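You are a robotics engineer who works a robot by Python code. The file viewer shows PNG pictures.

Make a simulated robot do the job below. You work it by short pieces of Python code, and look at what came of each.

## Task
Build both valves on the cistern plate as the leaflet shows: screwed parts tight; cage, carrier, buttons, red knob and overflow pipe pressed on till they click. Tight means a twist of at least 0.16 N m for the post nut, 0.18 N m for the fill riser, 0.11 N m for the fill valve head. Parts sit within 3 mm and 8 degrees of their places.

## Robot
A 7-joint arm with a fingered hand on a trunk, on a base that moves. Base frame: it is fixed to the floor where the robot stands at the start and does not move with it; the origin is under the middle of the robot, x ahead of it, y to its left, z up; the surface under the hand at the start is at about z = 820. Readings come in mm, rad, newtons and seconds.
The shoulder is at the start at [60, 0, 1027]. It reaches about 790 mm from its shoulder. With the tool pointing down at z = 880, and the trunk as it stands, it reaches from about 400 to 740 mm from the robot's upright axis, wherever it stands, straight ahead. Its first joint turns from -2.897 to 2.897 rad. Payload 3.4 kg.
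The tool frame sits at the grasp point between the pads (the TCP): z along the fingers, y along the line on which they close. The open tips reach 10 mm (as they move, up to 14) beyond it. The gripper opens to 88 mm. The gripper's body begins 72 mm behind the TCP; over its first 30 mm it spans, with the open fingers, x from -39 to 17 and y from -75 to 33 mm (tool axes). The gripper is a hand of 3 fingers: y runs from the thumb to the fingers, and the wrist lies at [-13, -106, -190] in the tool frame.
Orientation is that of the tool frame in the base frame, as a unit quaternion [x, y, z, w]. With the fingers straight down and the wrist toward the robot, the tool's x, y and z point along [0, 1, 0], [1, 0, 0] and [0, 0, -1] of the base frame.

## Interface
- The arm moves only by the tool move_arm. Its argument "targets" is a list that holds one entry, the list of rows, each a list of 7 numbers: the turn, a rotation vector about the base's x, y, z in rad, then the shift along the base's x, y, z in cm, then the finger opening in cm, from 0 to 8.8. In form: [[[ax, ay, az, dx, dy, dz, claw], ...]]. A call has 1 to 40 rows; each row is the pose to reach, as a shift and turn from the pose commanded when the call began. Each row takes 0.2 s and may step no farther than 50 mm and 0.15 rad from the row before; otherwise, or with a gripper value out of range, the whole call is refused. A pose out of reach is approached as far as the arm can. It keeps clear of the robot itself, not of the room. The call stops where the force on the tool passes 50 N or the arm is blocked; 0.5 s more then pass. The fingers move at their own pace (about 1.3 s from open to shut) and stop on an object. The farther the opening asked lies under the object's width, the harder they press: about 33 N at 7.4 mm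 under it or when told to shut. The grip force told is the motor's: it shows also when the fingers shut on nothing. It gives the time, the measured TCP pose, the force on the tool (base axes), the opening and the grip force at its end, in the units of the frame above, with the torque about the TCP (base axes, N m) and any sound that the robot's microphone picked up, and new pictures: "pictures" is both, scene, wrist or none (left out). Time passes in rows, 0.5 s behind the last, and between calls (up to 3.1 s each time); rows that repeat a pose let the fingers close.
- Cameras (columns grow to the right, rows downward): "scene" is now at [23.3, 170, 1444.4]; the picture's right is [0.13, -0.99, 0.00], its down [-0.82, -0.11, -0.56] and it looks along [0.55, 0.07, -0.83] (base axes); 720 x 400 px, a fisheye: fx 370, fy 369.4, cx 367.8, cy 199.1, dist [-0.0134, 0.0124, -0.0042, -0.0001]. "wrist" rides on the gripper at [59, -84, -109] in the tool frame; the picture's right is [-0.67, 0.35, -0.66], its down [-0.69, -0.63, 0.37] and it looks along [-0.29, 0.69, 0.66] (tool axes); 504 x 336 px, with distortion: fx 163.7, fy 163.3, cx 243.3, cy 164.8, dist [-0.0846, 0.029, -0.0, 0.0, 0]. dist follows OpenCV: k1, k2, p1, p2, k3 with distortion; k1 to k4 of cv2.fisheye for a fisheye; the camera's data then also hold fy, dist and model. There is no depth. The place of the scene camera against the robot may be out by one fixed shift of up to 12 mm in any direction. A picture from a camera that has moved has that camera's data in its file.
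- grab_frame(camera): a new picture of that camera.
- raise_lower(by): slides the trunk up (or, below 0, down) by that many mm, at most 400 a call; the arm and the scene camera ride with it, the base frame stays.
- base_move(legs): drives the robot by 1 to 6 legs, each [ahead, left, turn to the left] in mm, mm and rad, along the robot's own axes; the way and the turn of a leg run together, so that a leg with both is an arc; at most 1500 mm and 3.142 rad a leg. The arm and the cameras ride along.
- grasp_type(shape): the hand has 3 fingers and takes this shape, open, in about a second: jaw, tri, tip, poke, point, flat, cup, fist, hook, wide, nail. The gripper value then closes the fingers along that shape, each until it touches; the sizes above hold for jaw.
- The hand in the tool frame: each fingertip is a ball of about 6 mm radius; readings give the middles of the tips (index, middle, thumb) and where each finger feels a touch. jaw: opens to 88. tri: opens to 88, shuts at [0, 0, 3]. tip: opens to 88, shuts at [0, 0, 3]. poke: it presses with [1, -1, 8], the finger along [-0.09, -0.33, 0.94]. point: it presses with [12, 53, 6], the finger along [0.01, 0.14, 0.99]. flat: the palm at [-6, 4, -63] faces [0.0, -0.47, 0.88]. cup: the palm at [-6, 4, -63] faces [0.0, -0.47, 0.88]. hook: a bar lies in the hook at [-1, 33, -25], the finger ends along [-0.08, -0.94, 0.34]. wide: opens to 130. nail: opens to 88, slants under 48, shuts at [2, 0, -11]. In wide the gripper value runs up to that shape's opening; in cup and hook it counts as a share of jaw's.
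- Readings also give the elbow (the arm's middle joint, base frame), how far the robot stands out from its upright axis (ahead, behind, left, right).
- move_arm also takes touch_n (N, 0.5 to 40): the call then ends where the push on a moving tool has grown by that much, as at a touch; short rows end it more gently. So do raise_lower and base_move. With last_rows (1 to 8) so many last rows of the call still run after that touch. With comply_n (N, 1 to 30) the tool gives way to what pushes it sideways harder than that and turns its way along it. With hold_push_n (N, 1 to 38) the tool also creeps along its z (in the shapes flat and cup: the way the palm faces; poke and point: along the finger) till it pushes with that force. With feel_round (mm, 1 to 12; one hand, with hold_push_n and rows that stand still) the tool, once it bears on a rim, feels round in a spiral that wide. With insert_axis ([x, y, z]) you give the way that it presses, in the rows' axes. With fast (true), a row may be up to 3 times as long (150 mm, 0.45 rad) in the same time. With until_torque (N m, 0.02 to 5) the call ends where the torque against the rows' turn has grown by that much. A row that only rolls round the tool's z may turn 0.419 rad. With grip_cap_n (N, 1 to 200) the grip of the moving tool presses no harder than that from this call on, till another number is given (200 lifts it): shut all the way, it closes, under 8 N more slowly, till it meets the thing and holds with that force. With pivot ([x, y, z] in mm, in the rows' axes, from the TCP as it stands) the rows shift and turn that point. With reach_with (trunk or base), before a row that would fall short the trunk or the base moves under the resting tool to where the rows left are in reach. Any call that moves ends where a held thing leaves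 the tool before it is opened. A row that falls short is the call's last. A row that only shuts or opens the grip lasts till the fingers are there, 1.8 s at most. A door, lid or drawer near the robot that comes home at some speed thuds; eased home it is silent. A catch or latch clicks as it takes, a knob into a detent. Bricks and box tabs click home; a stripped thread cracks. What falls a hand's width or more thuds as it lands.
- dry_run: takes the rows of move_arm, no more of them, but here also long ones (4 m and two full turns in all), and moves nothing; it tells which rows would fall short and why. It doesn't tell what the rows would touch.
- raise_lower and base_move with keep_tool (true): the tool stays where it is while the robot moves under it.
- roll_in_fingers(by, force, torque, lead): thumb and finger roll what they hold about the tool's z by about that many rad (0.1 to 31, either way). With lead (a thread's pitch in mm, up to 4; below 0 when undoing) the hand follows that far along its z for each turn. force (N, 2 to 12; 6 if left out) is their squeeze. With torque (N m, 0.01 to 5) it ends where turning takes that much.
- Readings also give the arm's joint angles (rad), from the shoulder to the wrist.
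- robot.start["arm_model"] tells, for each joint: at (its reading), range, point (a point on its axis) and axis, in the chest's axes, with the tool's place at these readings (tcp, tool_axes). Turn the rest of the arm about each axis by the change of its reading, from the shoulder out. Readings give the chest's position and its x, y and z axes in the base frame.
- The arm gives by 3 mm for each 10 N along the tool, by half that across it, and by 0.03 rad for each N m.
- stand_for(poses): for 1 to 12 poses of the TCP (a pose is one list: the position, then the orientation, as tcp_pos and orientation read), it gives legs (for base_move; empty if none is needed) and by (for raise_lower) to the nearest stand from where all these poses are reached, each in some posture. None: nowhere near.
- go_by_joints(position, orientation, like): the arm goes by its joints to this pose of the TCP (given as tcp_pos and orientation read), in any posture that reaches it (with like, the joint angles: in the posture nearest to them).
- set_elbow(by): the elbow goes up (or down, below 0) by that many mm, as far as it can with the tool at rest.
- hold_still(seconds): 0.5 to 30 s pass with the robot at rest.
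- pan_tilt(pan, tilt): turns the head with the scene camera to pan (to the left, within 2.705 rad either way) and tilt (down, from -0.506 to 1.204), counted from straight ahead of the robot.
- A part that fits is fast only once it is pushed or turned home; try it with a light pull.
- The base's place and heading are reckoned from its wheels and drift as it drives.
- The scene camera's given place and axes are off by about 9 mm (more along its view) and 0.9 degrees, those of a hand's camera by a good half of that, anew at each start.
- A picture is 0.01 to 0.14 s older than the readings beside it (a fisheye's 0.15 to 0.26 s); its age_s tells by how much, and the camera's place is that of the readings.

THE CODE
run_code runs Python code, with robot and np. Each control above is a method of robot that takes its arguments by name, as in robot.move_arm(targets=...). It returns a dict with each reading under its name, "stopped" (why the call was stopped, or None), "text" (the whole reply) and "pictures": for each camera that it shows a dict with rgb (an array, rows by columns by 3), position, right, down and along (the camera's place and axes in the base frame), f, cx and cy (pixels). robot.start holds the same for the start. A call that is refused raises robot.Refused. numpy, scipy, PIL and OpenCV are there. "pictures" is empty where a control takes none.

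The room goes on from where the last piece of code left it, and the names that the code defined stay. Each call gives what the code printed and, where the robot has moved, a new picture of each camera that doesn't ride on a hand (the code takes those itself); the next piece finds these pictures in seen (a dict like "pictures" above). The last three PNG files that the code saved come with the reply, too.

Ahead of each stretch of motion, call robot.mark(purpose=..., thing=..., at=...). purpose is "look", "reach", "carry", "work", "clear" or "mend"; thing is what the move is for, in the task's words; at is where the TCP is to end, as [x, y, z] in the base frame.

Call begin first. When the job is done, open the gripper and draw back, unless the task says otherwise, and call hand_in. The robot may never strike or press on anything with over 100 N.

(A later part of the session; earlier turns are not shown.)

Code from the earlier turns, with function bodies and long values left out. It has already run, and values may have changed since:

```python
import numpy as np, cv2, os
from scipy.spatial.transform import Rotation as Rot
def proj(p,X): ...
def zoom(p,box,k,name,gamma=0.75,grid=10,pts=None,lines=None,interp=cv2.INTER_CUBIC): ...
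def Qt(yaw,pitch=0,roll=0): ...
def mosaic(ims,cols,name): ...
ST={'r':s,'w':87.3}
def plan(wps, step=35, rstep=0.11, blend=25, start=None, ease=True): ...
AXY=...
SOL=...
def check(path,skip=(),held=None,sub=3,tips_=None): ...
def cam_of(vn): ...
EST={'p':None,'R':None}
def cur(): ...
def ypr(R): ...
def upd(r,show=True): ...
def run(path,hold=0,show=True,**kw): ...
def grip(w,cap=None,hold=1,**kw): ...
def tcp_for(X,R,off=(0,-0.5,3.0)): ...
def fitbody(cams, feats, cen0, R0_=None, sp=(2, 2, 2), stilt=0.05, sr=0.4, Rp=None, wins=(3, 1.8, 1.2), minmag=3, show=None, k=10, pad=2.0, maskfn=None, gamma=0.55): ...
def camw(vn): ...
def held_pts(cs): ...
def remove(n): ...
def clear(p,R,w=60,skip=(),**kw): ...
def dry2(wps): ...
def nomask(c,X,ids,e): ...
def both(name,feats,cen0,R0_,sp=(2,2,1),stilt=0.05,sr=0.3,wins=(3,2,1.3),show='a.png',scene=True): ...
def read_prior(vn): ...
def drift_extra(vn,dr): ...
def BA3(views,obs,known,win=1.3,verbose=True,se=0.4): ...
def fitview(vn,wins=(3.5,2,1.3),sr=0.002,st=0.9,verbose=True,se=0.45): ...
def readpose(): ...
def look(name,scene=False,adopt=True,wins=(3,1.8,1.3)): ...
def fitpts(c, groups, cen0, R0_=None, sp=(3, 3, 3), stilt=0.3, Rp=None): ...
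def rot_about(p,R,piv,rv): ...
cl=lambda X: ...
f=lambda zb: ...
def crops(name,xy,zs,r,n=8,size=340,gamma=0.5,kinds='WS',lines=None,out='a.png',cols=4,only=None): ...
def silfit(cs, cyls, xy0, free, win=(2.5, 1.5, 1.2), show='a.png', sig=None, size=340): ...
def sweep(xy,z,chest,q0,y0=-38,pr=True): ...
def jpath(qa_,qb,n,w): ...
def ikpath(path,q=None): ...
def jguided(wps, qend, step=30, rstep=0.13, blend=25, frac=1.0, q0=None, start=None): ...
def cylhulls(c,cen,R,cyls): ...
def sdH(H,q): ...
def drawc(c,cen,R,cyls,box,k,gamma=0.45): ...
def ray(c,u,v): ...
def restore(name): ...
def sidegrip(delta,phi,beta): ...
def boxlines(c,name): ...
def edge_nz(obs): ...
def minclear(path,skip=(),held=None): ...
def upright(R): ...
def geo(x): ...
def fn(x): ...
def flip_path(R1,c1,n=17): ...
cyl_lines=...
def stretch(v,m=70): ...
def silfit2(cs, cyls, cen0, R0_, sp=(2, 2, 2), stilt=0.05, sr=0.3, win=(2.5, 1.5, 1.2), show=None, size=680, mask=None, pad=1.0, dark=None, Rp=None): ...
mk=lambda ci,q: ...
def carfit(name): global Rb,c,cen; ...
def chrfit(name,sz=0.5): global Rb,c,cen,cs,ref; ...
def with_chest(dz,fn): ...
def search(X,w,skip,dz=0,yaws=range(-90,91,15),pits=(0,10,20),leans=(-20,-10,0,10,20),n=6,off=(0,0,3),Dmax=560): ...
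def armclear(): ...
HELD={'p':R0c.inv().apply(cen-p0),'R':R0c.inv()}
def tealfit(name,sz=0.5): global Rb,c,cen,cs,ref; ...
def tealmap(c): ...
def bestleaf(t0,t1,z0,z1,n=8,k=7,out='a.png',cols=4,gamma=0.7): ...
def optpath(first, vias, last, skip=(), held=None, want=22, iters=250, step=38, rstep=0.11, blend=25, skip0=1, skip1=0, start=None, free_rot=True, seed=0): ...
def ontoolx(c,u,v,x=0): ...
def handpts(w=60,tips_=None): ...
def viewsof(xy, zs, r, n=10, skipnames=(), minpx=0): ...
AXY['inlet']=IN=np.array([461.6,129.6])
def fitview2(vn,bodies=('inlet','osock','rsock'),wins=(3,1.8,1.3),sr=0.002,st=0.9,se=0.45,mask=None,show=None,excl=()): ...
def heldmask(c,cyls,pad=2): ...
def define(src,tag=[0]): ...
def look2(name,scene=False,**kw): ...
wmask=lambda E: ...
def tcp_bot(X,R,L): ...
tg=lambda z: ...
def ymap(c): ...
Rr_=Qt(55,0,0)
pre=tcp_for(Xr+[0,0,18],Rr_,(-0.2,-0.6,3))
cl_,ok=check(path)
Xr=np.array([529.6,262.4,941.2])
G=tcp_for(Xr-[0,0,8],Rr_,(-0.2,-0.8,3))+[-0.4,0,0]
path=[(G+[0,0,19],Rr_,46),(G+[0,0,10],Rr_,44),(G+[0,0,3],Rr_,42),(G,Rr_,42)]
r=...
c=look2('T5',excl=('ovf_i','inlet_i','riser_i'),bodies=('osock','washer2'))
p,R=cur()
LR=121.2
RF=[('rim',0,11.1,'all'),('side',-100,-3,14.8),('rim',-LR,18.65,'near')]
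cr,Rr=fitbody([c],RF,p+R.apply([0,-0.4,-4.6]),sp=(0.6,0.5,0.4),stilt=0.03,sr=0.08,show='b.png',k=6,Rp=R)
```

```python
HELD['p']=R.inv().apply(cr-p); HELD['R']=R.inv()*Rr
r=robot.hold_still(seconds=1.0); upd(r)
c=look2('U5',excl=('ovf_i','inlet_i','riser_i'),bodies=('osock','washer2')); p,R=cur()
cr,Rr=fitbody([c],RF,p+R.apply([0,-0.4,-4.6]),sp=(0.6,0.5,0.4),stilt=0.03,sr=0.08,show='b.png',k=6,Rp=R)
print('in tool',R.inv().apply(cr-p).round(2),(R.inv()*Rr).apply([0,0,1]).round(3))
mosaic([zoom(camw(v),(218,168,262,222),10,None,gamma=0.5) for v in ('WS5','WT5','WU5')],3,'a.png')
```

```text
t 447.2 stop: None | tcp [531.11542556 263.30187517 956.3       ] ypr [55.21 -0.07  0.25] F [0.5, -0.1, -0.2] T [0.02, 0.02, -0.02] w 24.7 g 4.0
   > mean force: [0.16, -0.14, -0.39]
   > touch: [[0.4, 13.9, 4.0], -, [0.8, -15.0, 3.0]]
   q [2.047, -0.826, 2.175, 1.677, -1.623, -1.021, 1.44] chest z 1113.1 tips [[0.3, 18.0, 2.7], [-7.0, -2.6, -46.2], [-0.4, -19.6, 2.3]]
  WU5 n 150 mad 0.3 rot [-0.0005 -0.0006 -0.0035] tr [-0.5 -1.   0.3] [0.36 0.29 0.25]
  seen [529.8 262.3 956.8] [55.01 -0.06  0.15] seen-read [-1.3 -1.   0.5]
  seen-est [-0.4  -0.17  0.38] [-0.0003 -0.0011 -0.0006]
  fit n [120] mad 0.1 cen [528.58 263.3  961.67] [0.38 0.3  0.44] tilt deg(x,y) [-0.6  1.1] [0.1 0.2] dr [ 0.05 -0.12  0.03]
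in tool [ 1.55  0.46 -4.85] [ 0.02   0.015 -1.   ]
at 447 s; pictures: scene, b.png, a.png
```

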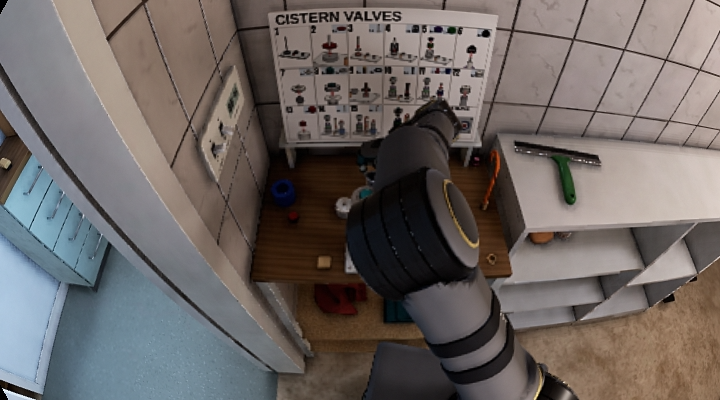

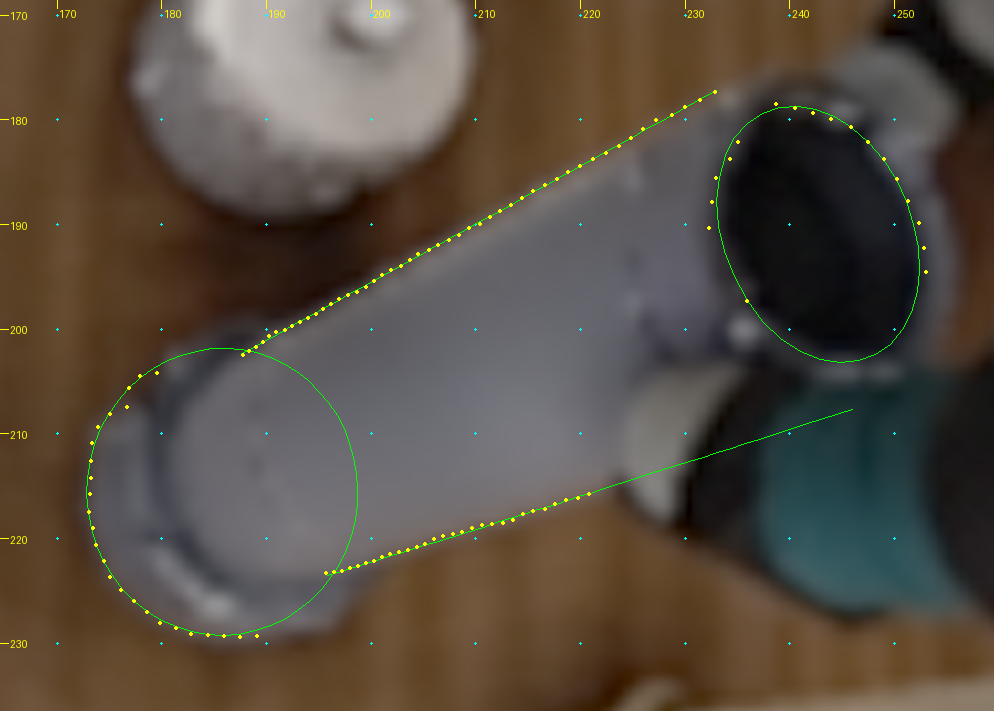

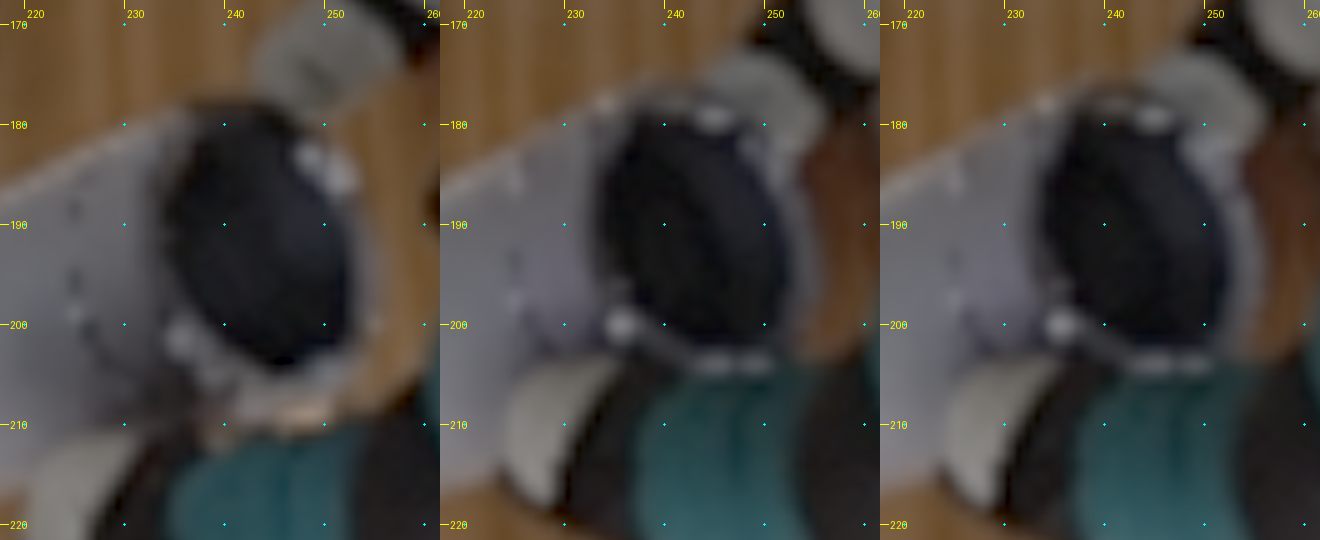

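```python
remove('riser')
HELD['p']=R.inv().apply(cr-p); HELD['R']=R.inv()*Rr
R2=upright(Qt(50,0,0)); print(ypr(R2))
hp=held_pts([(14.7,-LR,0),(18.8,-LR,-LR+14)])
pre=tcp_bot(np.r_[IN,873],R2,LR)
path=plan([(p+[0,-12,32],R,19),(pre+[6,10,6],R2,19),(pre,R2,19)],step=22,blend=22)
cl_,ok=check(path,held=hp); print([clear(*a,top=1,held=hp)[0][0] for a in path])
def rfit(c,show='b.png',bot=None):
    p,R=c['pose']
    cr,Rr=fitbody([c],RF,p+R.apply(HELD['p']),R*HELD['R'],sp=(0.5,0.5,0.35),stilt=0.03,sr=0.05,show=show,k=6,Rp=R)
    b=cr-Rr.apply([0,0,LR]); print('in tool',R.inv().apply(cr-p).round(2),(R.inv()*Rr).apply([0,0,1]).round(3),'top',(cr-[*IN,0]).round(2),'bottom',(b-[*IN,0]).round(2)); return cr,Rr
if ok and cl_>3:
    robot.mark(purpose='carry',thing='fill riser',at=list(pre))
    r=run(path,hold=2)
    m0=heldmask(camw('WU5'),[(14.7,-LR,0),(18.8,-LR,-LR+14)],2.5)
    c=look2('V5',excl=('ovf_i','inlet_i'),mask=m0,bodies=('inlet','osock','rsock','washer2'),show='a.png'); p,R=cur()
    cr,Rr=rfit(c)
    zoom(c,(150,185,215,250),13,'c.png',gamma=0.6,lines=cyl_lines(c,np.r_[IN,853.6],Rot.identity(),[(10.7,-0.1,0),(19.3,-22.3,-18.3)]))
```

```text
[49.99 -0.85  1.13]
rows 10 D 336 434 [('yellow2', (8.1, 9)), ('inlet', (19.4, 9)), ('table', (22.6, 0)), ('osock', (23.3, 4)), ('head', (29.3, 0))] | every row is in reach
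[('table', 29.5), ('plate', 40.3), ('osock', 39.7), ('osock', 27.8), ('osock', 23.3), ('osock', 24.1), ('yellow2', 18.9), ('yellow2', 9.8), ('yellow2', 8.7), ('yellow2', 8.9)]
t 449.7 stop: None | tcp [465.11542556 129.50187517 987.        ] ypr [50.06 -0.76  0.77] F [0.9, 0.8, -0.4] T [-0.04, 0.0, -0.01] w 24.2 g 4.1
   > mean force: [-0.14, -0.41, -0.56]
   > touch: [[-0.4, 14.0, 4.2], -, [0.6, -15.0, 3.2]]
   > joints allow a turn about the tool's z of: [1.396, -5.061]
   q [1.948, -0.454, 1.901, 2.145, -1.796, -1.023, 1.21] chest z 1112.7 tips [[0.3, 18.0, 2.7], [-7.0, -2.6, -46.2], [-1.3, -19.4, 1.3]]
   read-est [ 2.4  0.9 -2.3] [-0.0044 -0.0049  0.001 ]
  WV5 n 149 mad 0.22 rot [ 0.0028  0.0004 -0.0034] tr [-0.2 -1.5 -0.7] [0.45 0.42 0.43]
  seen [463.9 128.3 986.4] [49.87 -0.84  0.87] seen-read [-1.2 -1.2 -0.6]
  seen-est [ 1.18 -0.33 -2.92] [-0.0023 -0.004  -0.0022]
  fit n [111] mad 0.2 cen [462.99 128.96 991.21] [0.27 0.19 0.29] tilt deg(x,y) [-0.4  0.7] [0.1 0.1] dr [ 0.   -0.13  0.02]
in tool [ 1.21  0.27 -4.8 ] [ 0.027  0.021 -0.999] top [  1.39  -0.64 991.21] bottom [  2.3   -2.03 870.02]
at 450 s; pictures: scene, a.png, b.png, c.png
```

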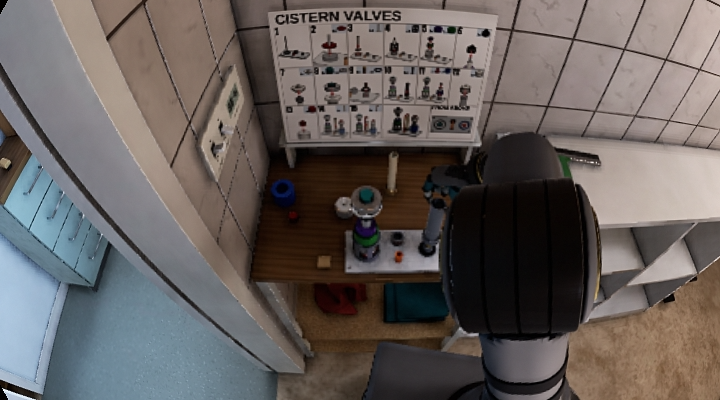

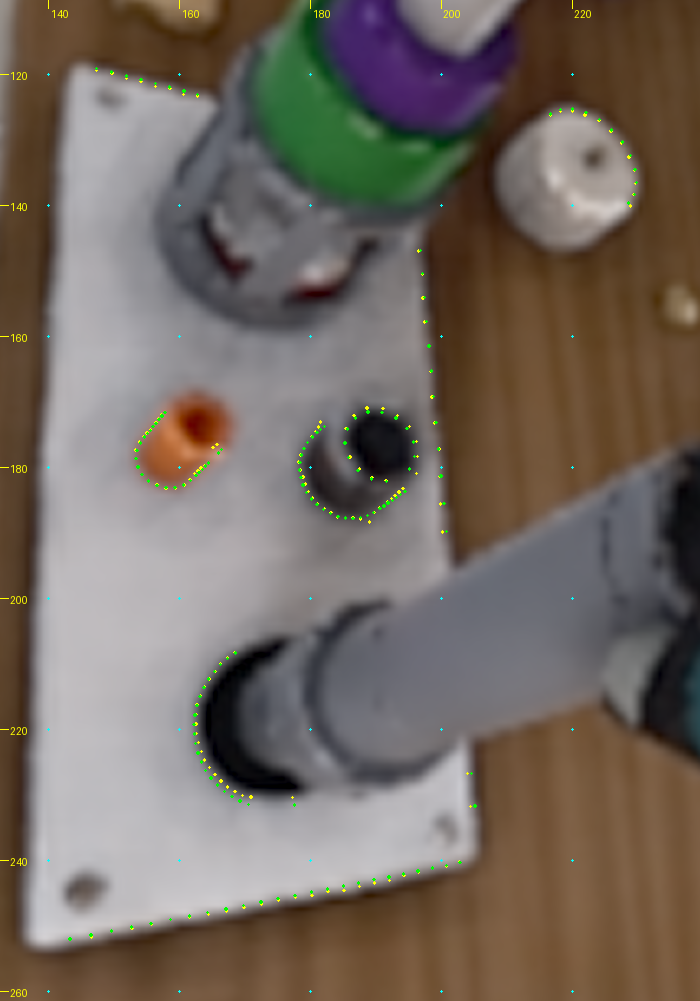

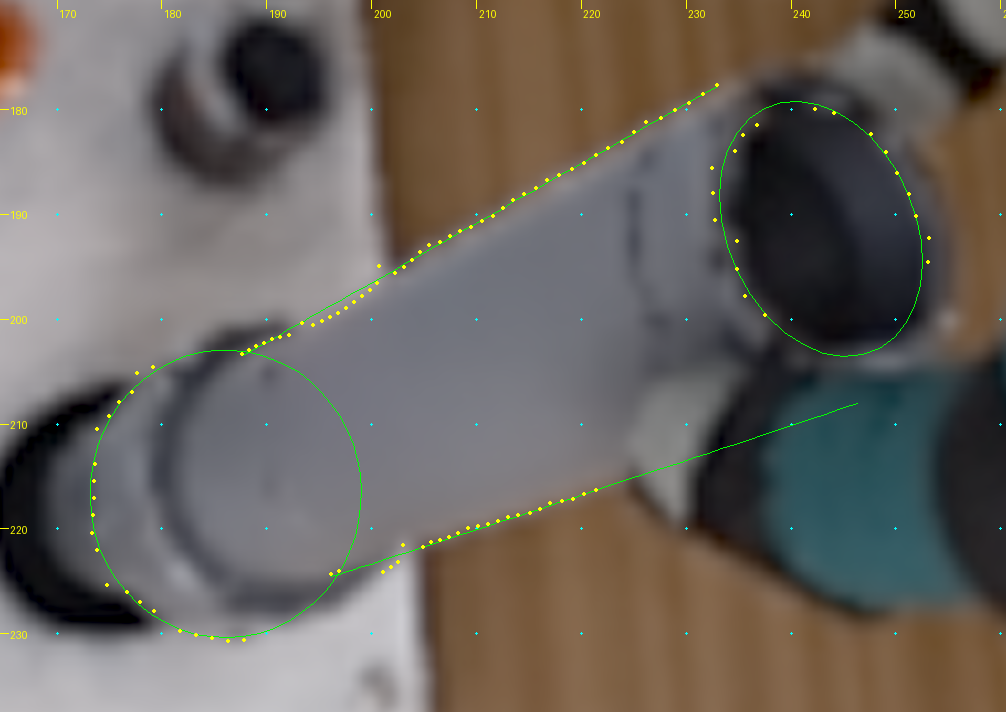

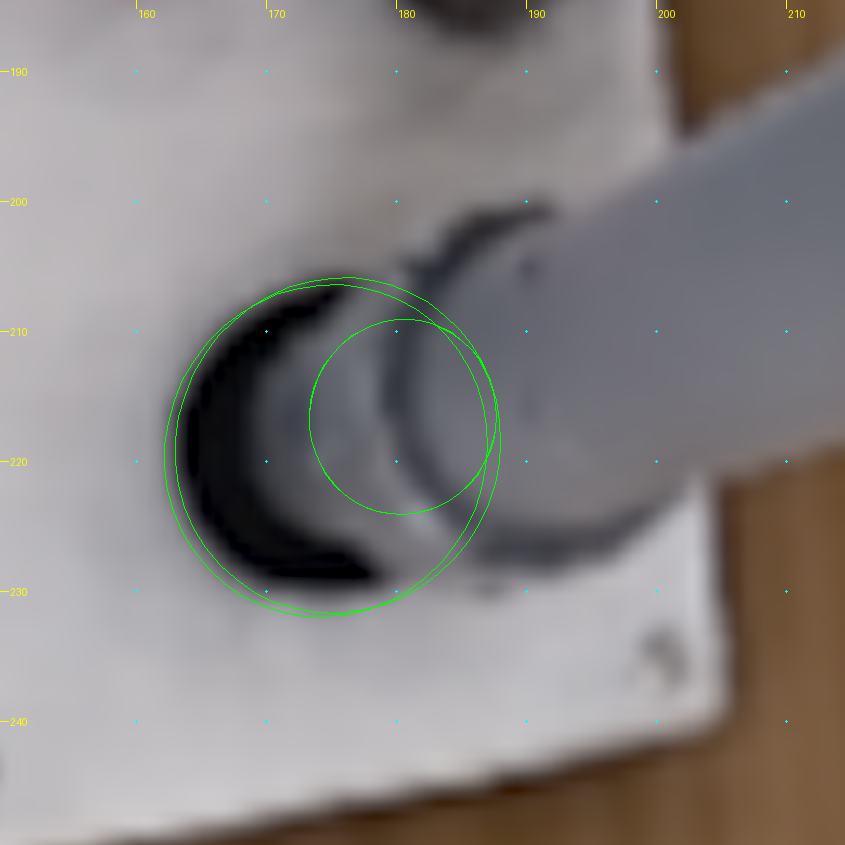

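```python
HELD['p']=R.inv().apply(cr-p); HELD['R']=R.inv()*Rr
R2=upright(R); tg=lambda z:tcp_bot(np.r_[IN,z],R2,LR)
path=[(tg(870),R2,19),(tg(868),R2,19),(tg(864),R2,19),(tg(860),R2,19),(tg(857.5),R2,19)]
r=run(path,hold=1,touch_n=3)
c=look2('W5',excl=('ovf_i','inlet_i'),mask=m0,bodies=('osock','rsock'),scene=True); p,R=cur()
cr,Rr=rfit(c)
zoom(c,(150,185,215,250),13,'c.png',gamma=0.6,lines=cyl_lines(c,np.r_[IN,853.6],Rot.identity(),[(19.3,-22.3,-22.2)]))
cs=cam_of('SW5'); fitview('SW5',sr=0.004,st=2); cs=cam_of('SW5')
uv=proj(cs,np.r_[IN,860][None])[0]; zoom(cs,(uv[0]-25,uv[1]-35,uv[0]+25,uv[1]+25),14,'a.png',gamma=0.6,lines=cyl_lines(cs,cr,Rr,[(18.65,-LR,-LR+14)])+cyl_lines(cs,np.r_[IN,853.6],Rot.identity(),[(19.3,-22.3,-22.2)]))
```

```text
t 451.5 stop: None | tcp [461.61542556 132.20187517 975.8       ] ypr [50.04 -1.43  1.41] F [0.2, 0.5, -0.4] T [0.02, -0.02, -0.05] w 21.9 g 4.0
   > touch: [[-0.7, 14.2, 3.9], -, [0.5, -14.8, 3.3]]
   > joints allow a turn about the tool's z of: [1.396, -5.061]
   q [1.988, -0.485, 1.943, 2.161, -1.738, -1.033, 1.161] chest z 1112.7 tips [[0.3, 18.0, 2.7], [-7.0, -2.6, -46.2], [-1.2, -18.0, 3.5]]
   read-est [-0.9  3.2  1.9] [ 0.002  -0.0039  0.0032]
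  WW5 n 146 mad 0.22 rot [ 0.0014 -0.     -0.0033] tr [ 0.3 -1.3 -1.8] [0.43 0.35 0.4 ]
  seen [462.1 130.9 974.4] [49.86 -1.46  1.43] seen-read [ 0.5 -1.3 -1.4]
  seen-est [-0.37  1.96  0.53] [ 0.0028 -0.0038  0.0001]
  fit n [94] mad 0.22 cen [461.21 131.67 978.93] [0.29 0.22 0.35] tilt deg(x,y) [ 0.6 -0. ] [0.1 0.1] dr [-0.   -0.15  0.  ]
in tool [ 1.26  0.37 -4.49] [ 0.015  0.03  -0.999] top [ -0.39   2.07 978.93] bottom [ -1.74   2.15 857.73]
  SW5 n 71 5 mad 0.19 rot [ 0.0008  0.0009 -0.0026] tr [-0.   0.5 -0.3] [1.67 1.54 1.64]
at 452 s; pictures: scene, b.png, c.png, a.png
```

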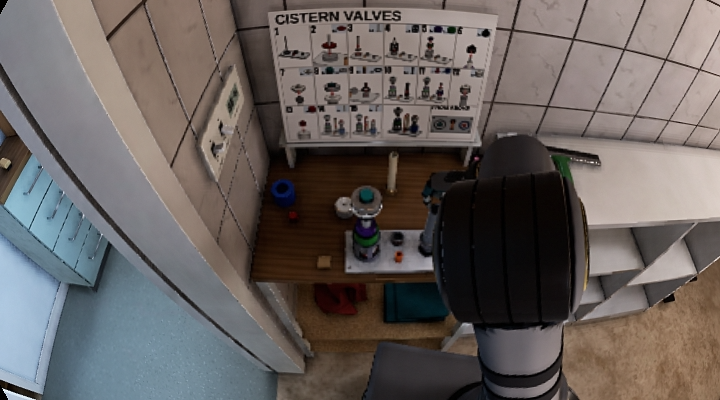

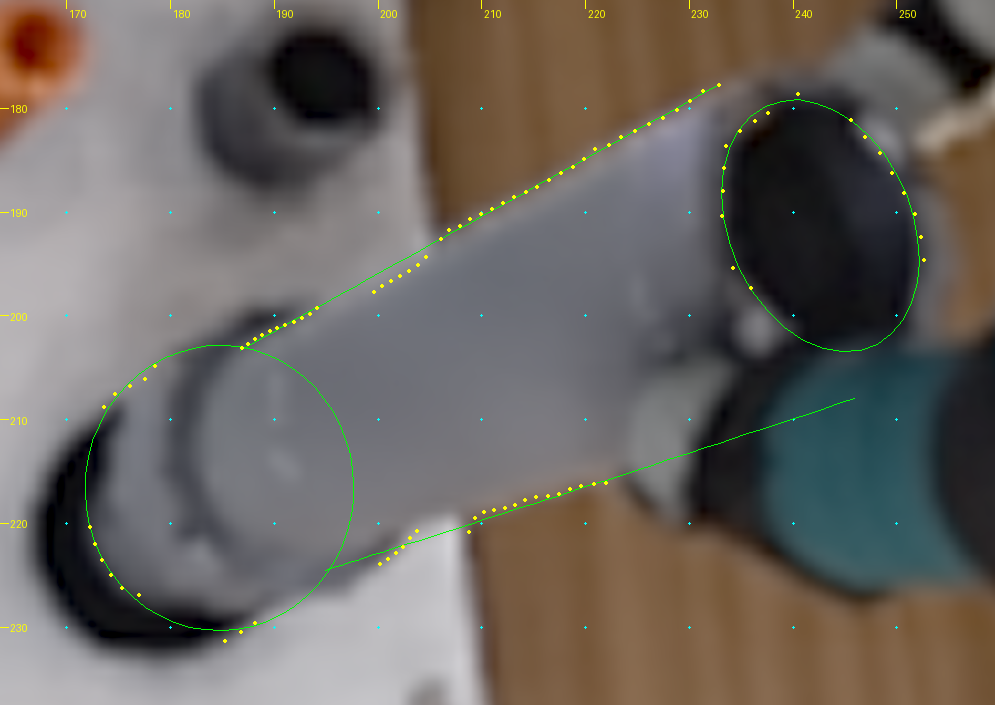

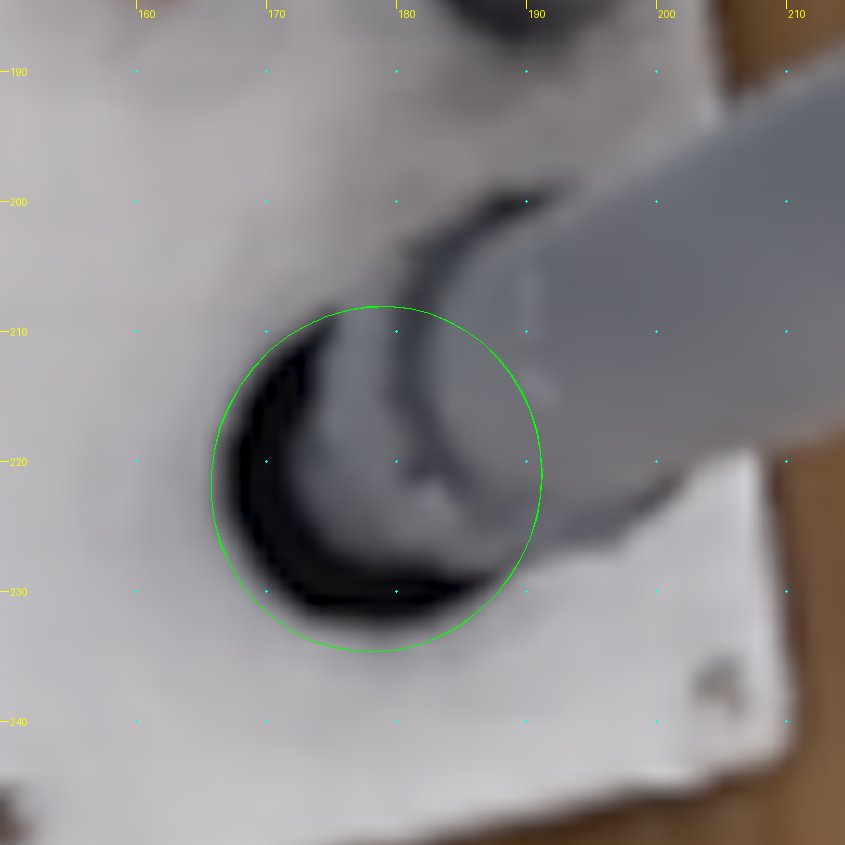

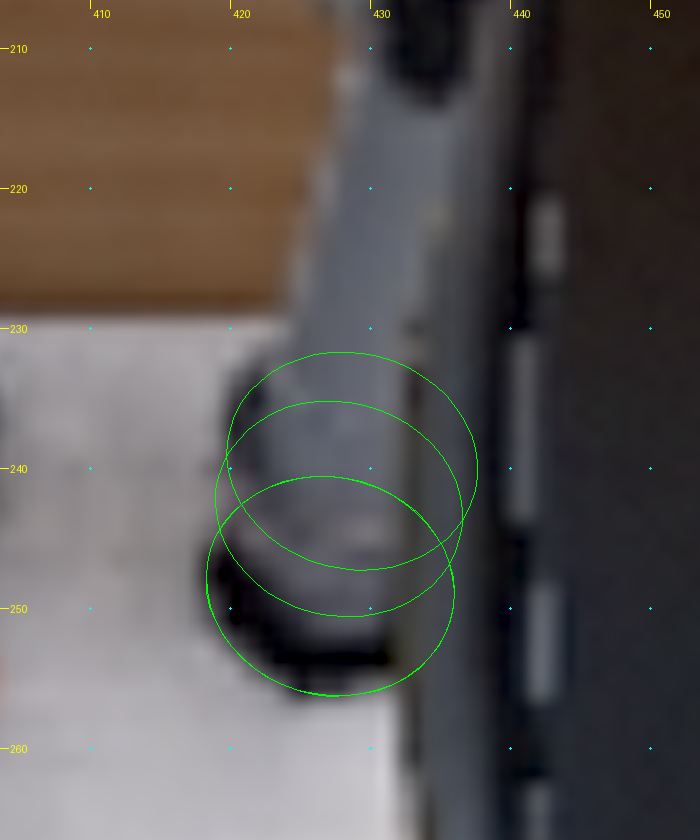

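```python
RF=[('rim',0,11.1,'all'),('side',-100,-3,14.75),('rim',-LR,18.6,'near'),('side',-LR+1,-LR+13,18.9),('rim',-LR+14,18.7,'far')]
def rmask(c,X,ids,e):
    uv=proj(c,X); ok=np.ones(len(X),bool)
    ok&=~((ids==2)&(uv[:,1]>214)&(uv[:,0]<181))
    tube=sdH(cylhulls(c,c['pose'][0]+c['pose'][1].apply(HELD['p']),c['pose'][1]*HELD['R'],[(14.7,-LR+14,0)]),uv)
    ok&=~((ids==4)&(tube<1.0))
    return ok
ims=[]
for vn in ['WU5','WV5','WW5']:
    c=camw(vn); p,R=c['pose']
    cr,Rr=fitbody([c],RF,p+R.apply([1.3,0.3,-4.8]),R*HELD['R'],sp=(0.5,0.5,0.35),stilt=0.03,sr=0.1,k=6,Rp=R,maskfn=rmask,show='b.png')
    b=cr-Rr.apply([0,0,LR]); print('in tool',R.inv().apply(cr-p).round(2),R.inv().apply(b-p).round(2),'top',(cr-[*IN,0]).round(2),'bottom',(b-[*IN,0]).round(2))
    ims.append(zoom(c,(165,193,210,238),10,None,gamma=0.6,lines=cyl_lines(c,cr,Rr,[(18.7,-LR,-LR+14)])))
mosaic(ims,3,'a.png')
```

```text
fit n [131] mad 0.14 cen [528.44 263.34 961.82] [0.29 0.22 0.33] tilt deg(x,y) [-0.5  1.3] [0.1 0.2] dr [ 0.05 -0.13 -0.01  0.17  0.3 ]
in tool [ 1.7   0.44 -5.  ] [ -0.71  -1.77 116.16] top [ 66.84 133.74 961.82] bottom [ 67.99 131.03 840.66]
  fit n [125] mad 0.18 cen [462.84 128.91 991.25] [0.26 0.18 0.28] tilt deg(x,y) [-0.6  0.6] [0.2 0.2] dr [ 0.04 -0.12  0.27 -0.3   0.07]
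in tool [ 1.32  0.16 -4.84] [ -2.24  -2.05 116.29] top [  1.24  -0.69 991.25] bottom [  2.56  -1.87 870.07]
  fit n [121] mad 0.18 cen [461.06 131.39 979.06] [0.28 0.2  0.31] tilt deg(x,y) [-1.  -1.5] [0.1 0.2] dr [-0.12 -0.07  0.09 -0.06  0.09]
in tool [ 1.26  0.07 -4.64] [ -2.21   0.71 116.51] top [ -0.54   1.79 979.06] bottom [  1.58   4.9  857.92]
at 452 s; pictures: b.png, a.png
```

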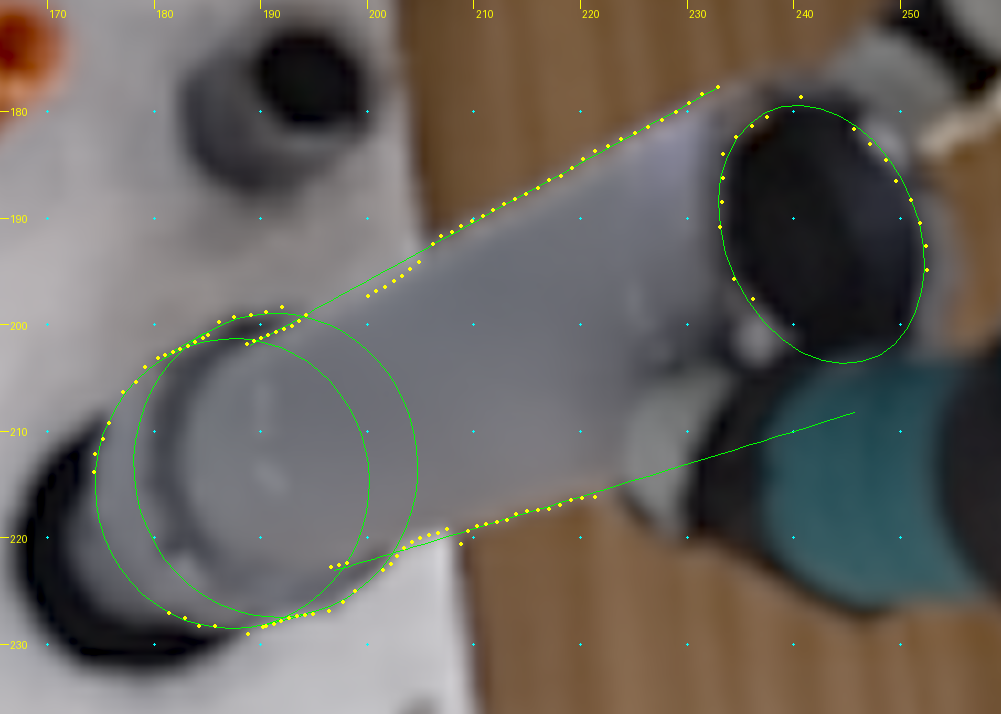

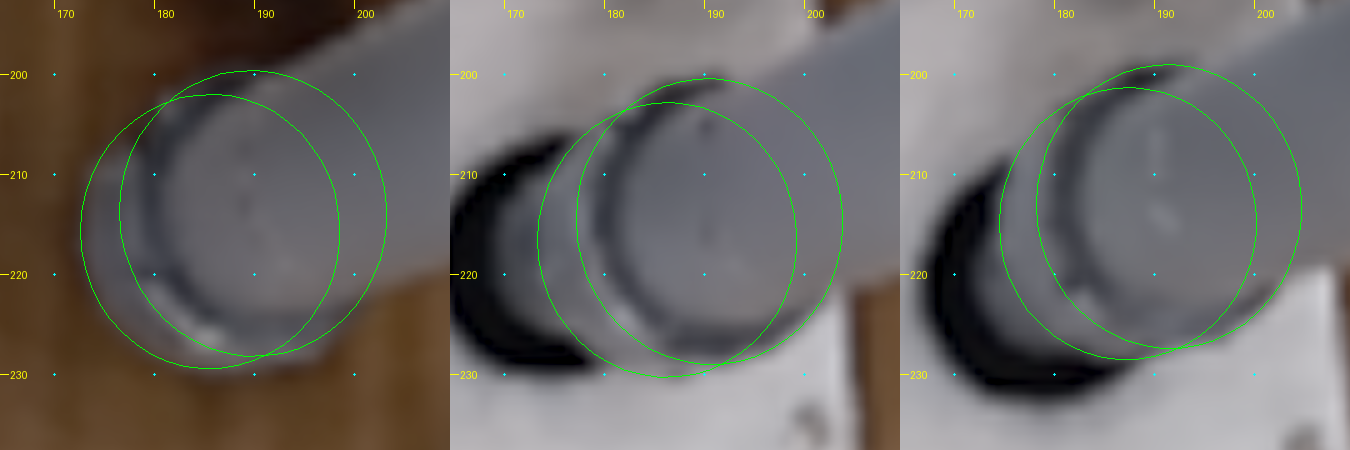

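```python
def rfit(c,show='b.png'):
    p,R=c['pose']
    cr,Rr=fitbody([c],RF,p+R.apply(HELD['p']),R*HELD['R'],sp=(0.5,0.5,0.35),stilt=0.03,sr=0.1,k=6,Rp=R,maskfn=rmask,show=show)
    b=cr-Rr.apply([0,0,LR]); print('in tool',R.inv().apply(cr-p).round(2),R.inv().apply(b-p).round(2),'top',(cr-[*IN,0]).round(2),'bottom',(b-[*IN,0]).round(2)); return cr,Rr
HELD['p']=R.inv().apply(cr-p); HELD['R']=R.inv()*Rr
R2=upright(R); tg=lambda z:tcp_bot(np.r_[IN,z],R2,LR)
r=run([(tg(857.5),R2,19),(tg(856.5),R2,19)],hold=2)
c=look2('X5',excl=('ovf_i','inlet_i'),mask=m0,bodies=('osock','rsock')); p,R=cur()
cr,Rr=rfit(c)
zoom(c,(160,193,210,240),16,'a.png',gamma=0.6,lines=cyl_lines(c,np.r_[IN,cr[2]],Rot.identity(),[(18.7,-LR,-LR+14)]))
```

```text
t 452.4 stop: None | tcp [462.11542556 130.10187517 975.9       ] ypr [50.07  0.35  1.92] F [-0.4, 1.1, -0.1] T [0.01, 0.02, 0.01] w 21.8 g 4.1
   > mean force: [0.39, -0.07, -0.83]
   > touch: [[-0.4, 14.0, 3.5], -, [1.1, -14.8, 3.3]]
   > joints allow a turn about the tool's z of: [1.396, -5.061]
   q [1.99, -0.504, 1.939, 2.138, -1.768, -1.045, 1.201] chest z 1112.7 tips [[0.3, 18.0, 2.7], [-7.0, -2.6, -46.2], [-1.2, -18.0, 3.5]]
   read-est [-0.4  1.1  2.9] [0.0015 0.0046 0.0036]
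  WX5 n 145 mad 0.24 rot [-0.0005  0.0008 -0.0024] tr [ 0.9 -0.8 -2.3] [0.44 0.34 0.42]
  seen [463.  129.  973.6] [49.9   0.34  1.97] seen-read [ 0.9 -1.1 -2.3]
  seen-est [ 0.49 -0.01  0.54] [0.0021 0.0052 0.0007]
  fit n [122] mad 0.24 cen [461.22 129.25 978.03] [0.37 0.26 0.43] tilt deg(x,y) [-0.7 -0.1] [0.2 0.2] dr [ 0.28 -0.25  0.06 -0.17  0.08]
in tool [ 1.89 -0.64 -4.39] [ -3.38   0.98 116.68] top [ -0.38  -0.35 978.03] bottom [  1.03  -0.06 856.84]
at 452 s; pictures: scene, b.png, a.png
```

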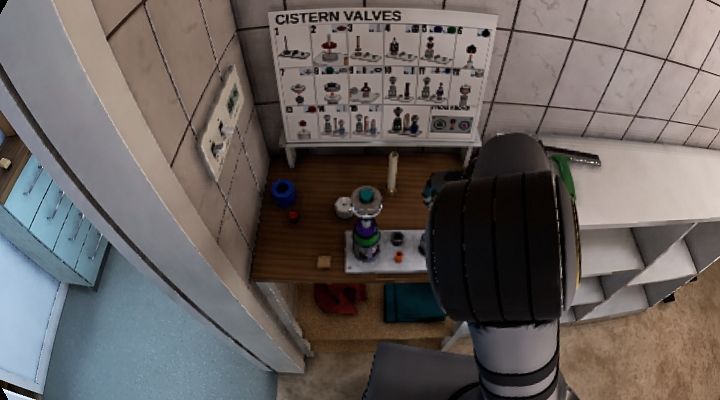

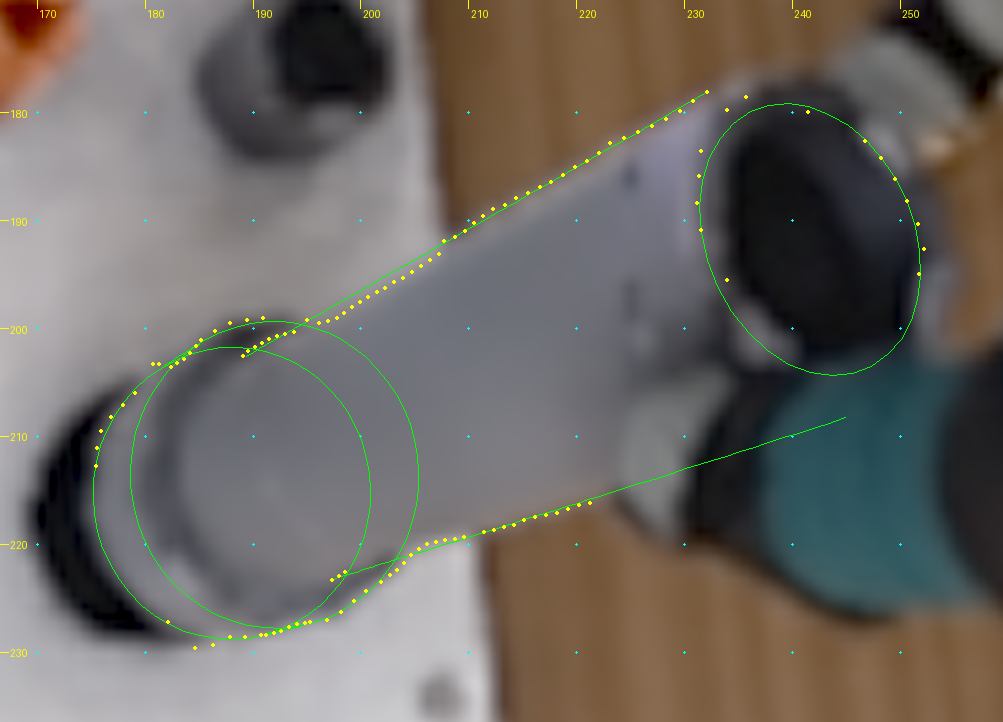

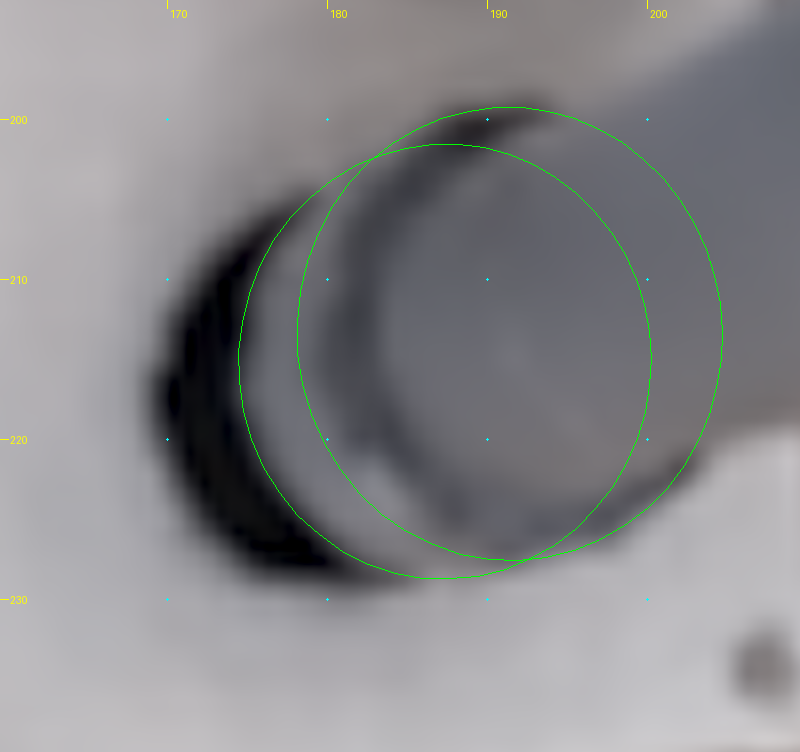

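```python
p,R=cur(); d=np.array([-0.8,0,0])
robot.mark(purpose='carry',thing='fill riser',at=list(p+d+[0,0,-12]))
path=[(p+d+[0,0,-z],R,19) for z in [0.7,2,3.2,4.5,6,8,10,12,14,16,18]]
r=run(path,touch_n=2.6)
c=look2('Y5',excl=('ovf_i','inlet_i'),mask=m0,bodies=('osock','rsock')); p,R=cur()
cr,Rr=rfit(c)
zoom(c,(160,193,210,240),16,'a.png',gamma=0.6,lines=cyl_lines(c,np.r_[IN,cr[2]],Rot.identity(),[(18.7,-LR,-LR+14)]))
```

```text
t 454.4 stop: stopped in row 7: the force on the tool changed by as much as was asked; the commanded pose now lies on the row's line, as far along as the tool got | tcp [461.41542556 129.00187517 970.2       ] ypr [50.07  0.35  1.92] F [0.1, -0.6, -1.0] T [0.03, 0.0, 0.0] w 23.2 g 3.7
   > touch: [[1.6, 14.2, 4.0], -, [1.2, -14.8, 3.2]]
   > joints allow a turn about the tool's z of: [1.396, -5.061]
   > stopped in row 7: the force on the tool changed by as much as was asked; the commanded pose now lies on the row's line, as far along as the tool got
   q [1.997, -0.515, 1.95, 2.15, -1.747, -1.044, 1.178] chest z 1112.7 tips [[0.3, 18.0, 2.7], [-7.0, -2.6, -46.2], [-0.4, -19.1, 3.2]]
  WY5 n 143 mad 0.21 rot [ 0.0027  0.0002 -0.0026] tr [-0.4 -1.3 -2. ] [0.42 0.36 0.4 ]
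  seen [460.8 127.8 968.2] [49.89  0.19  2.03] seen-read [-0.6 -1.2 -2. ]
  seen-est [-0.57 -1.22 -2.  ] [ 0.0033  0.0005 -0.0031]
  fit n [124] mad 0.35 cen [459.65 128.49 972.86] [0.26 0.2  0.29] tilt deg(x,y) [1.2 0.5] [0.2 0.2] dr [-0.02 -0.56  0.11 -0.08  0.1 ]
in tool [ 1.55  0.06 -4.61] [ -0.91  -1.64 116.55] top [ -1.95  -1.11 972.86] bottom [ -4.55  -2.14 851.69]
at 454 s; pictures: scene, b.png, a.png
```

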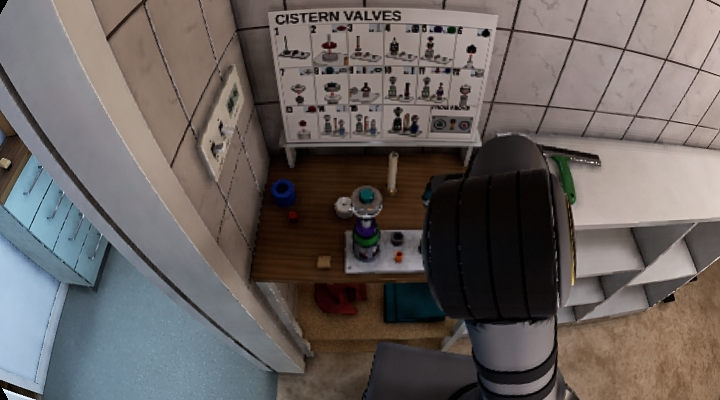

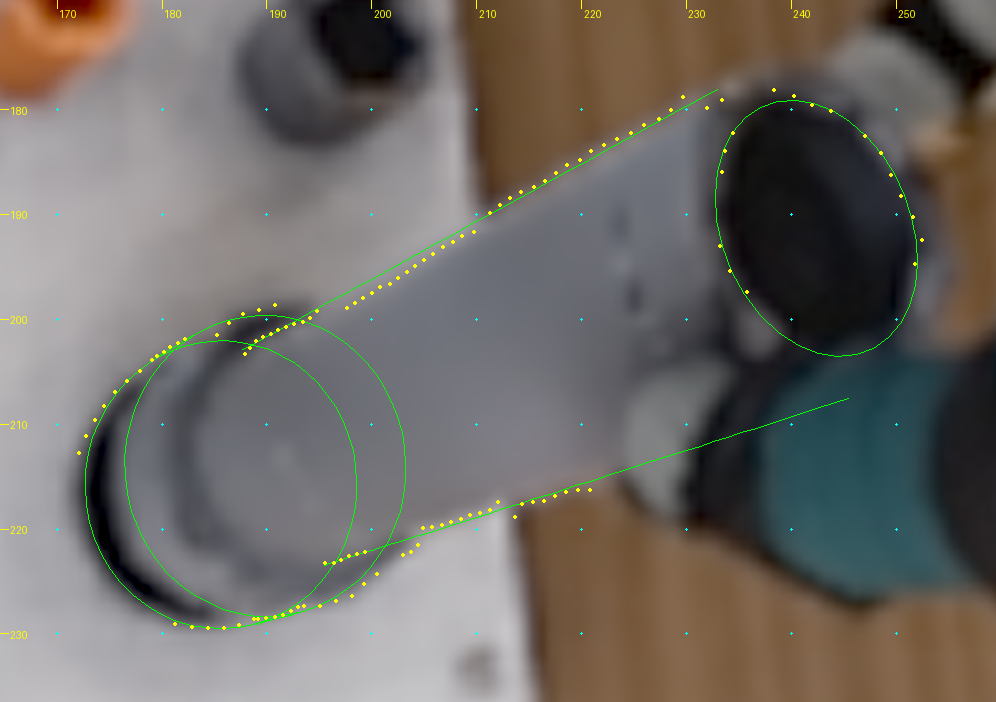

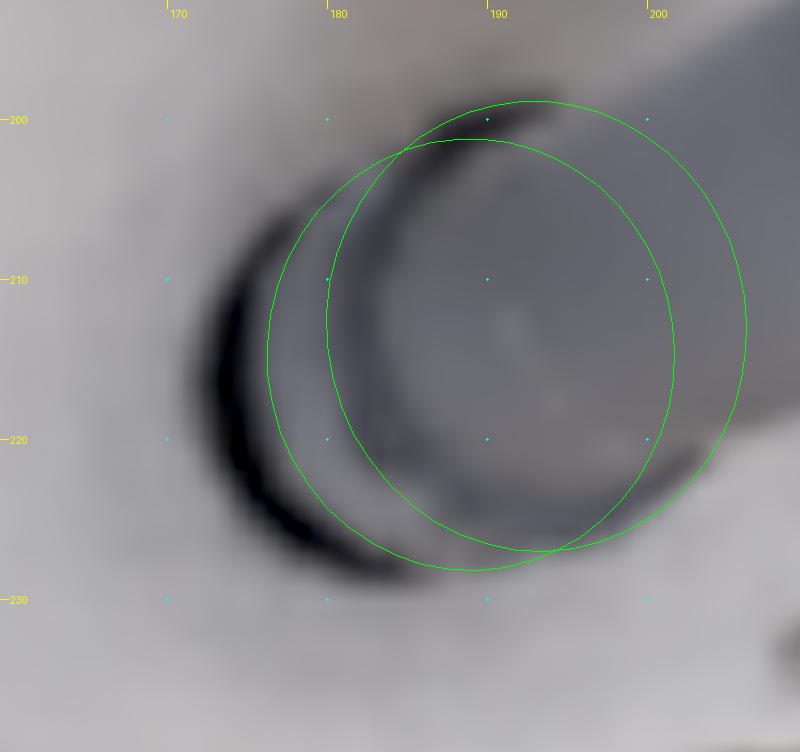

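```python
p,R=cur(); d=np.array([0.8,0.6,0])
path=[(p+d+[0,0,-z],R,19) for z in [1,2.5,4,5.5,7,8.5,10,11.5,13,14.5]]
r=run(path,touch_n=3.2)
r=robot.hold_still(seconds=0.6); upd(r)
c=look2('Z5',excl=('ovf_i','inlet_i'),mask=m0,bodies=('osock','rsock')); p,R=cur()
top=p+R.apply(HELD['p']); print(top-[*IN,0])
zoom(c,(160,193,210,240),16,'a.png',gamma=0.6,lines=cyl_lines(c,np.r_[IN,top[2]],Rot.identity(),[(18.7,-LR,-LR+14)]))
```

```text
t 456.8 stop: stopped in row 10: the force on the tool changed by as much as was asked; the commanded pose now lies on the row's line, as far along as the tool got | tcp [461.61542556 131.10187517 960.8       ] ypr [50.07  0.35  1.92] F [0.9, 0.9, 0.8] T [0.0, -0.02, -0.01] w 25.2 g 4.1
   > touch: [[1.5, 14.0, 4.6], -, [1.0, -16.0, 2.5]]
   > joints allow a turn about the tool's z of: [1.396, -5.061]
   > stopped in row 10: the force on the tool changed by as much as was asked; the commanded pose now lies on the row's line, as far along as the tool got
   q [2.023, -0.546, 1.979, 2.149, -1.709, -1.045, 1.148] chest z 1112.7 tips [[0.3, 18.0, 2.7], [-7.0, -2.6, -46.2], [0.0, -19.0, 2.4]]
t 457.4 stop: None | tcp [461.61542556 131.10187517 960.9       ] ypr [50.07  0.35  1.92] F [1.6, 0.6, 0.8] T [0.01, 0.0, -0.01] w 25.2 g 3.9
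   > mean force: [1.09, 0.41, 0.48]
   > touch: [[0.7, 14.2, 3.9], -, [0.9, -14.9, 3.3]]
   q [2.023, -0.546, 1.979, 2.149, -1.709, -1.045, 1.148] chest z 1112.7 tips [[0.3, 18.0, 2.7], [-7.0, -2.6, -46.2], [0.0, -19.0, 2.4]]
  WZ5 n 139 mad 0.23 rot [ 0.0016  0.0001 -0.0022] tr [ 0.7 -2.  -1.8] [0.42 0.34 0.39]
  seen [462.4 129.1 958.8] [49.94  0.23  1.98] seen-read [ 0.8 -2.  -2.1]
  seen-est [ 0.81 -1.97 -2.03] [ 0.0023  0.     -0.0023]
[ -0.11285558   0.10939093 963.44870816]
at 457 s; pictures: scene, a.png
```

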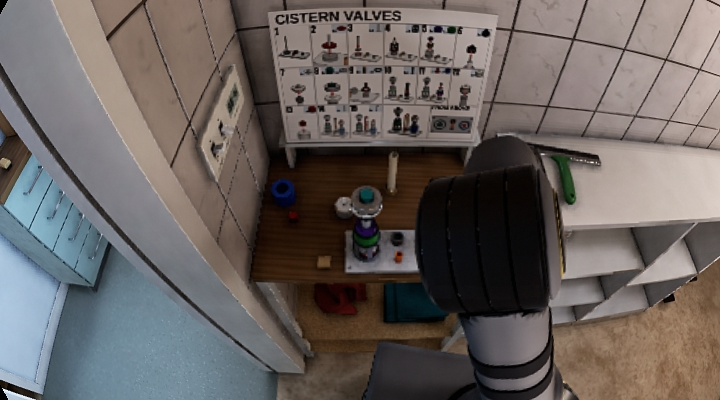

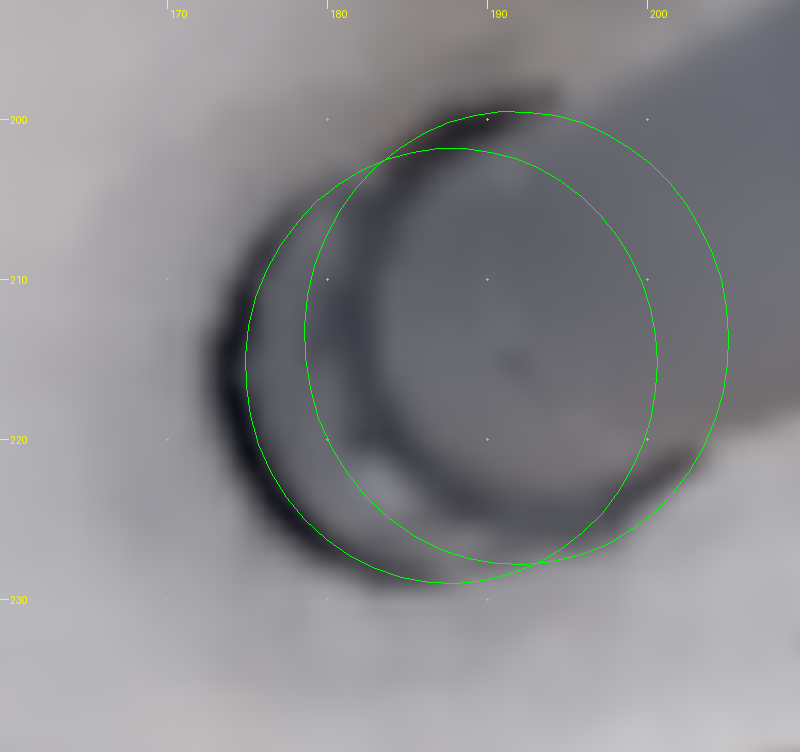

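```python
p,R=cur(); R2=Qt(50,0,0)
pin=p+R.apply([0.6,0,3]); p2=pin-R2.apply([0.6,0,3])+[0.3,0,-0.5]
robot.mark(purpose='work',thing='fill riser',at=list(p2-[0,0,8]))
r=run([(p2,R2,19)])
r=robot.roll_in_fingers(by=12.6,force=6,torque=0.26,lead=2); upd(r); print(r['text'].split('\n')[-3:])
EST['p'],EST['R']=readpose(); ST['w']=r['width']
def risertop(name):
    global c,p,R
    c=look2(name,excl=('ovf_i','inlet_i'),mask=m0,bodies=('osock','rsock')); p,R=cur()
    cr,Rr=fitbody([c],[('rim',0,11.05,'all'),('side',-100,-3,14.7)],np.r_[IN,p[2]+4.6],sp=(0.3,0.3,3),stilt=0.003,sr=0.1,k=6,show='b.png')
    print('top',(cr-[*IN,0]).round(2),'in tool',R.inv().apply(cr-p).round(2)); return cr
cr=risertop('A6')
zoom(c,(160,193,210,240),16,'a.png',gamma=0.6,lines=cyl_lines(c,np.r_[IN,cr[2]],Rot.identity(),[(18.7,-LR,-LR+14)]))
```

```text
t 458.2 stop: None | tcp [461.81542556 131.00187517 960.8       ] ypr [50.06  0.2  -0.17] F [0.6, 1.1, 1.4] T [0.04, -0.03, 0.02] w 25.2 g 3.8
   > touch: [[1.6, 14.0, 4.7], -, [1.4, -13.9, 3.1]]
   > joints allow a turn about the tool's z of: [1.396, -5.236]
   q [1.993, -0.529, 1.963, 2.173, -1.695, -1.007, 1.119] chest z 1112.8 tips [[0.3, 18.0, 2.7], [-7.0, -2.6, -46.2], [0.0, -19.0, 2.4]]
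   read-est [-0.8  1.8  2.5] [-0.0044 -0.001   0.0011]
t 498.1 stop: None | tcp [463.61542556 128.70187517 955.8       ] ypr [50.06  0.2  -0.17] F [0.5, -0.3, -0.1] T [0.01, 0.02, -0.07] w 31.3 g 0.1
   > fingers rolled: 12.566
   > strokes: 20
   q [2.002, -0.539, 1.976, 2.176, -1.679, -1.005, 1.105] chest z 1112.7 tips [[3.3, 22.1, 4.3], [-7.4, -2.1, -39.1], [-5.3, -22.2, 1.9]]
['head pan, tilt: [0.199, 0.922]', 'fingers rolled: 12.566', 'strokes: 20']
  WA6 n 137 mad 0.23 rot [ 0.0025  0.0004 -0.0019] tr [-0.1 -0.9 -1.1] [0.4  0.33 0.38]
  seen [462.5 128.9 954.4] [49.93  0.11 -0.05] seen-read [-1.1  0.2 -1.4]
  seen-est [-1.13  0.23 -1.43] [ 0.0023  0.001  -0.0022]
  fit n [94] mad 0.42 cen [461.47 130.29 957.26] [0.33 0.22 0.41] tilt deg(x,y) [-0.2  0. ] [0.1 0.2] dr [ 0.11 -0.26]
top [ -0.13   0.69 957.26] in tool [ 1.52  0.73 -2.89]
at 498 s; pictures: scene, b.png, a.png
```

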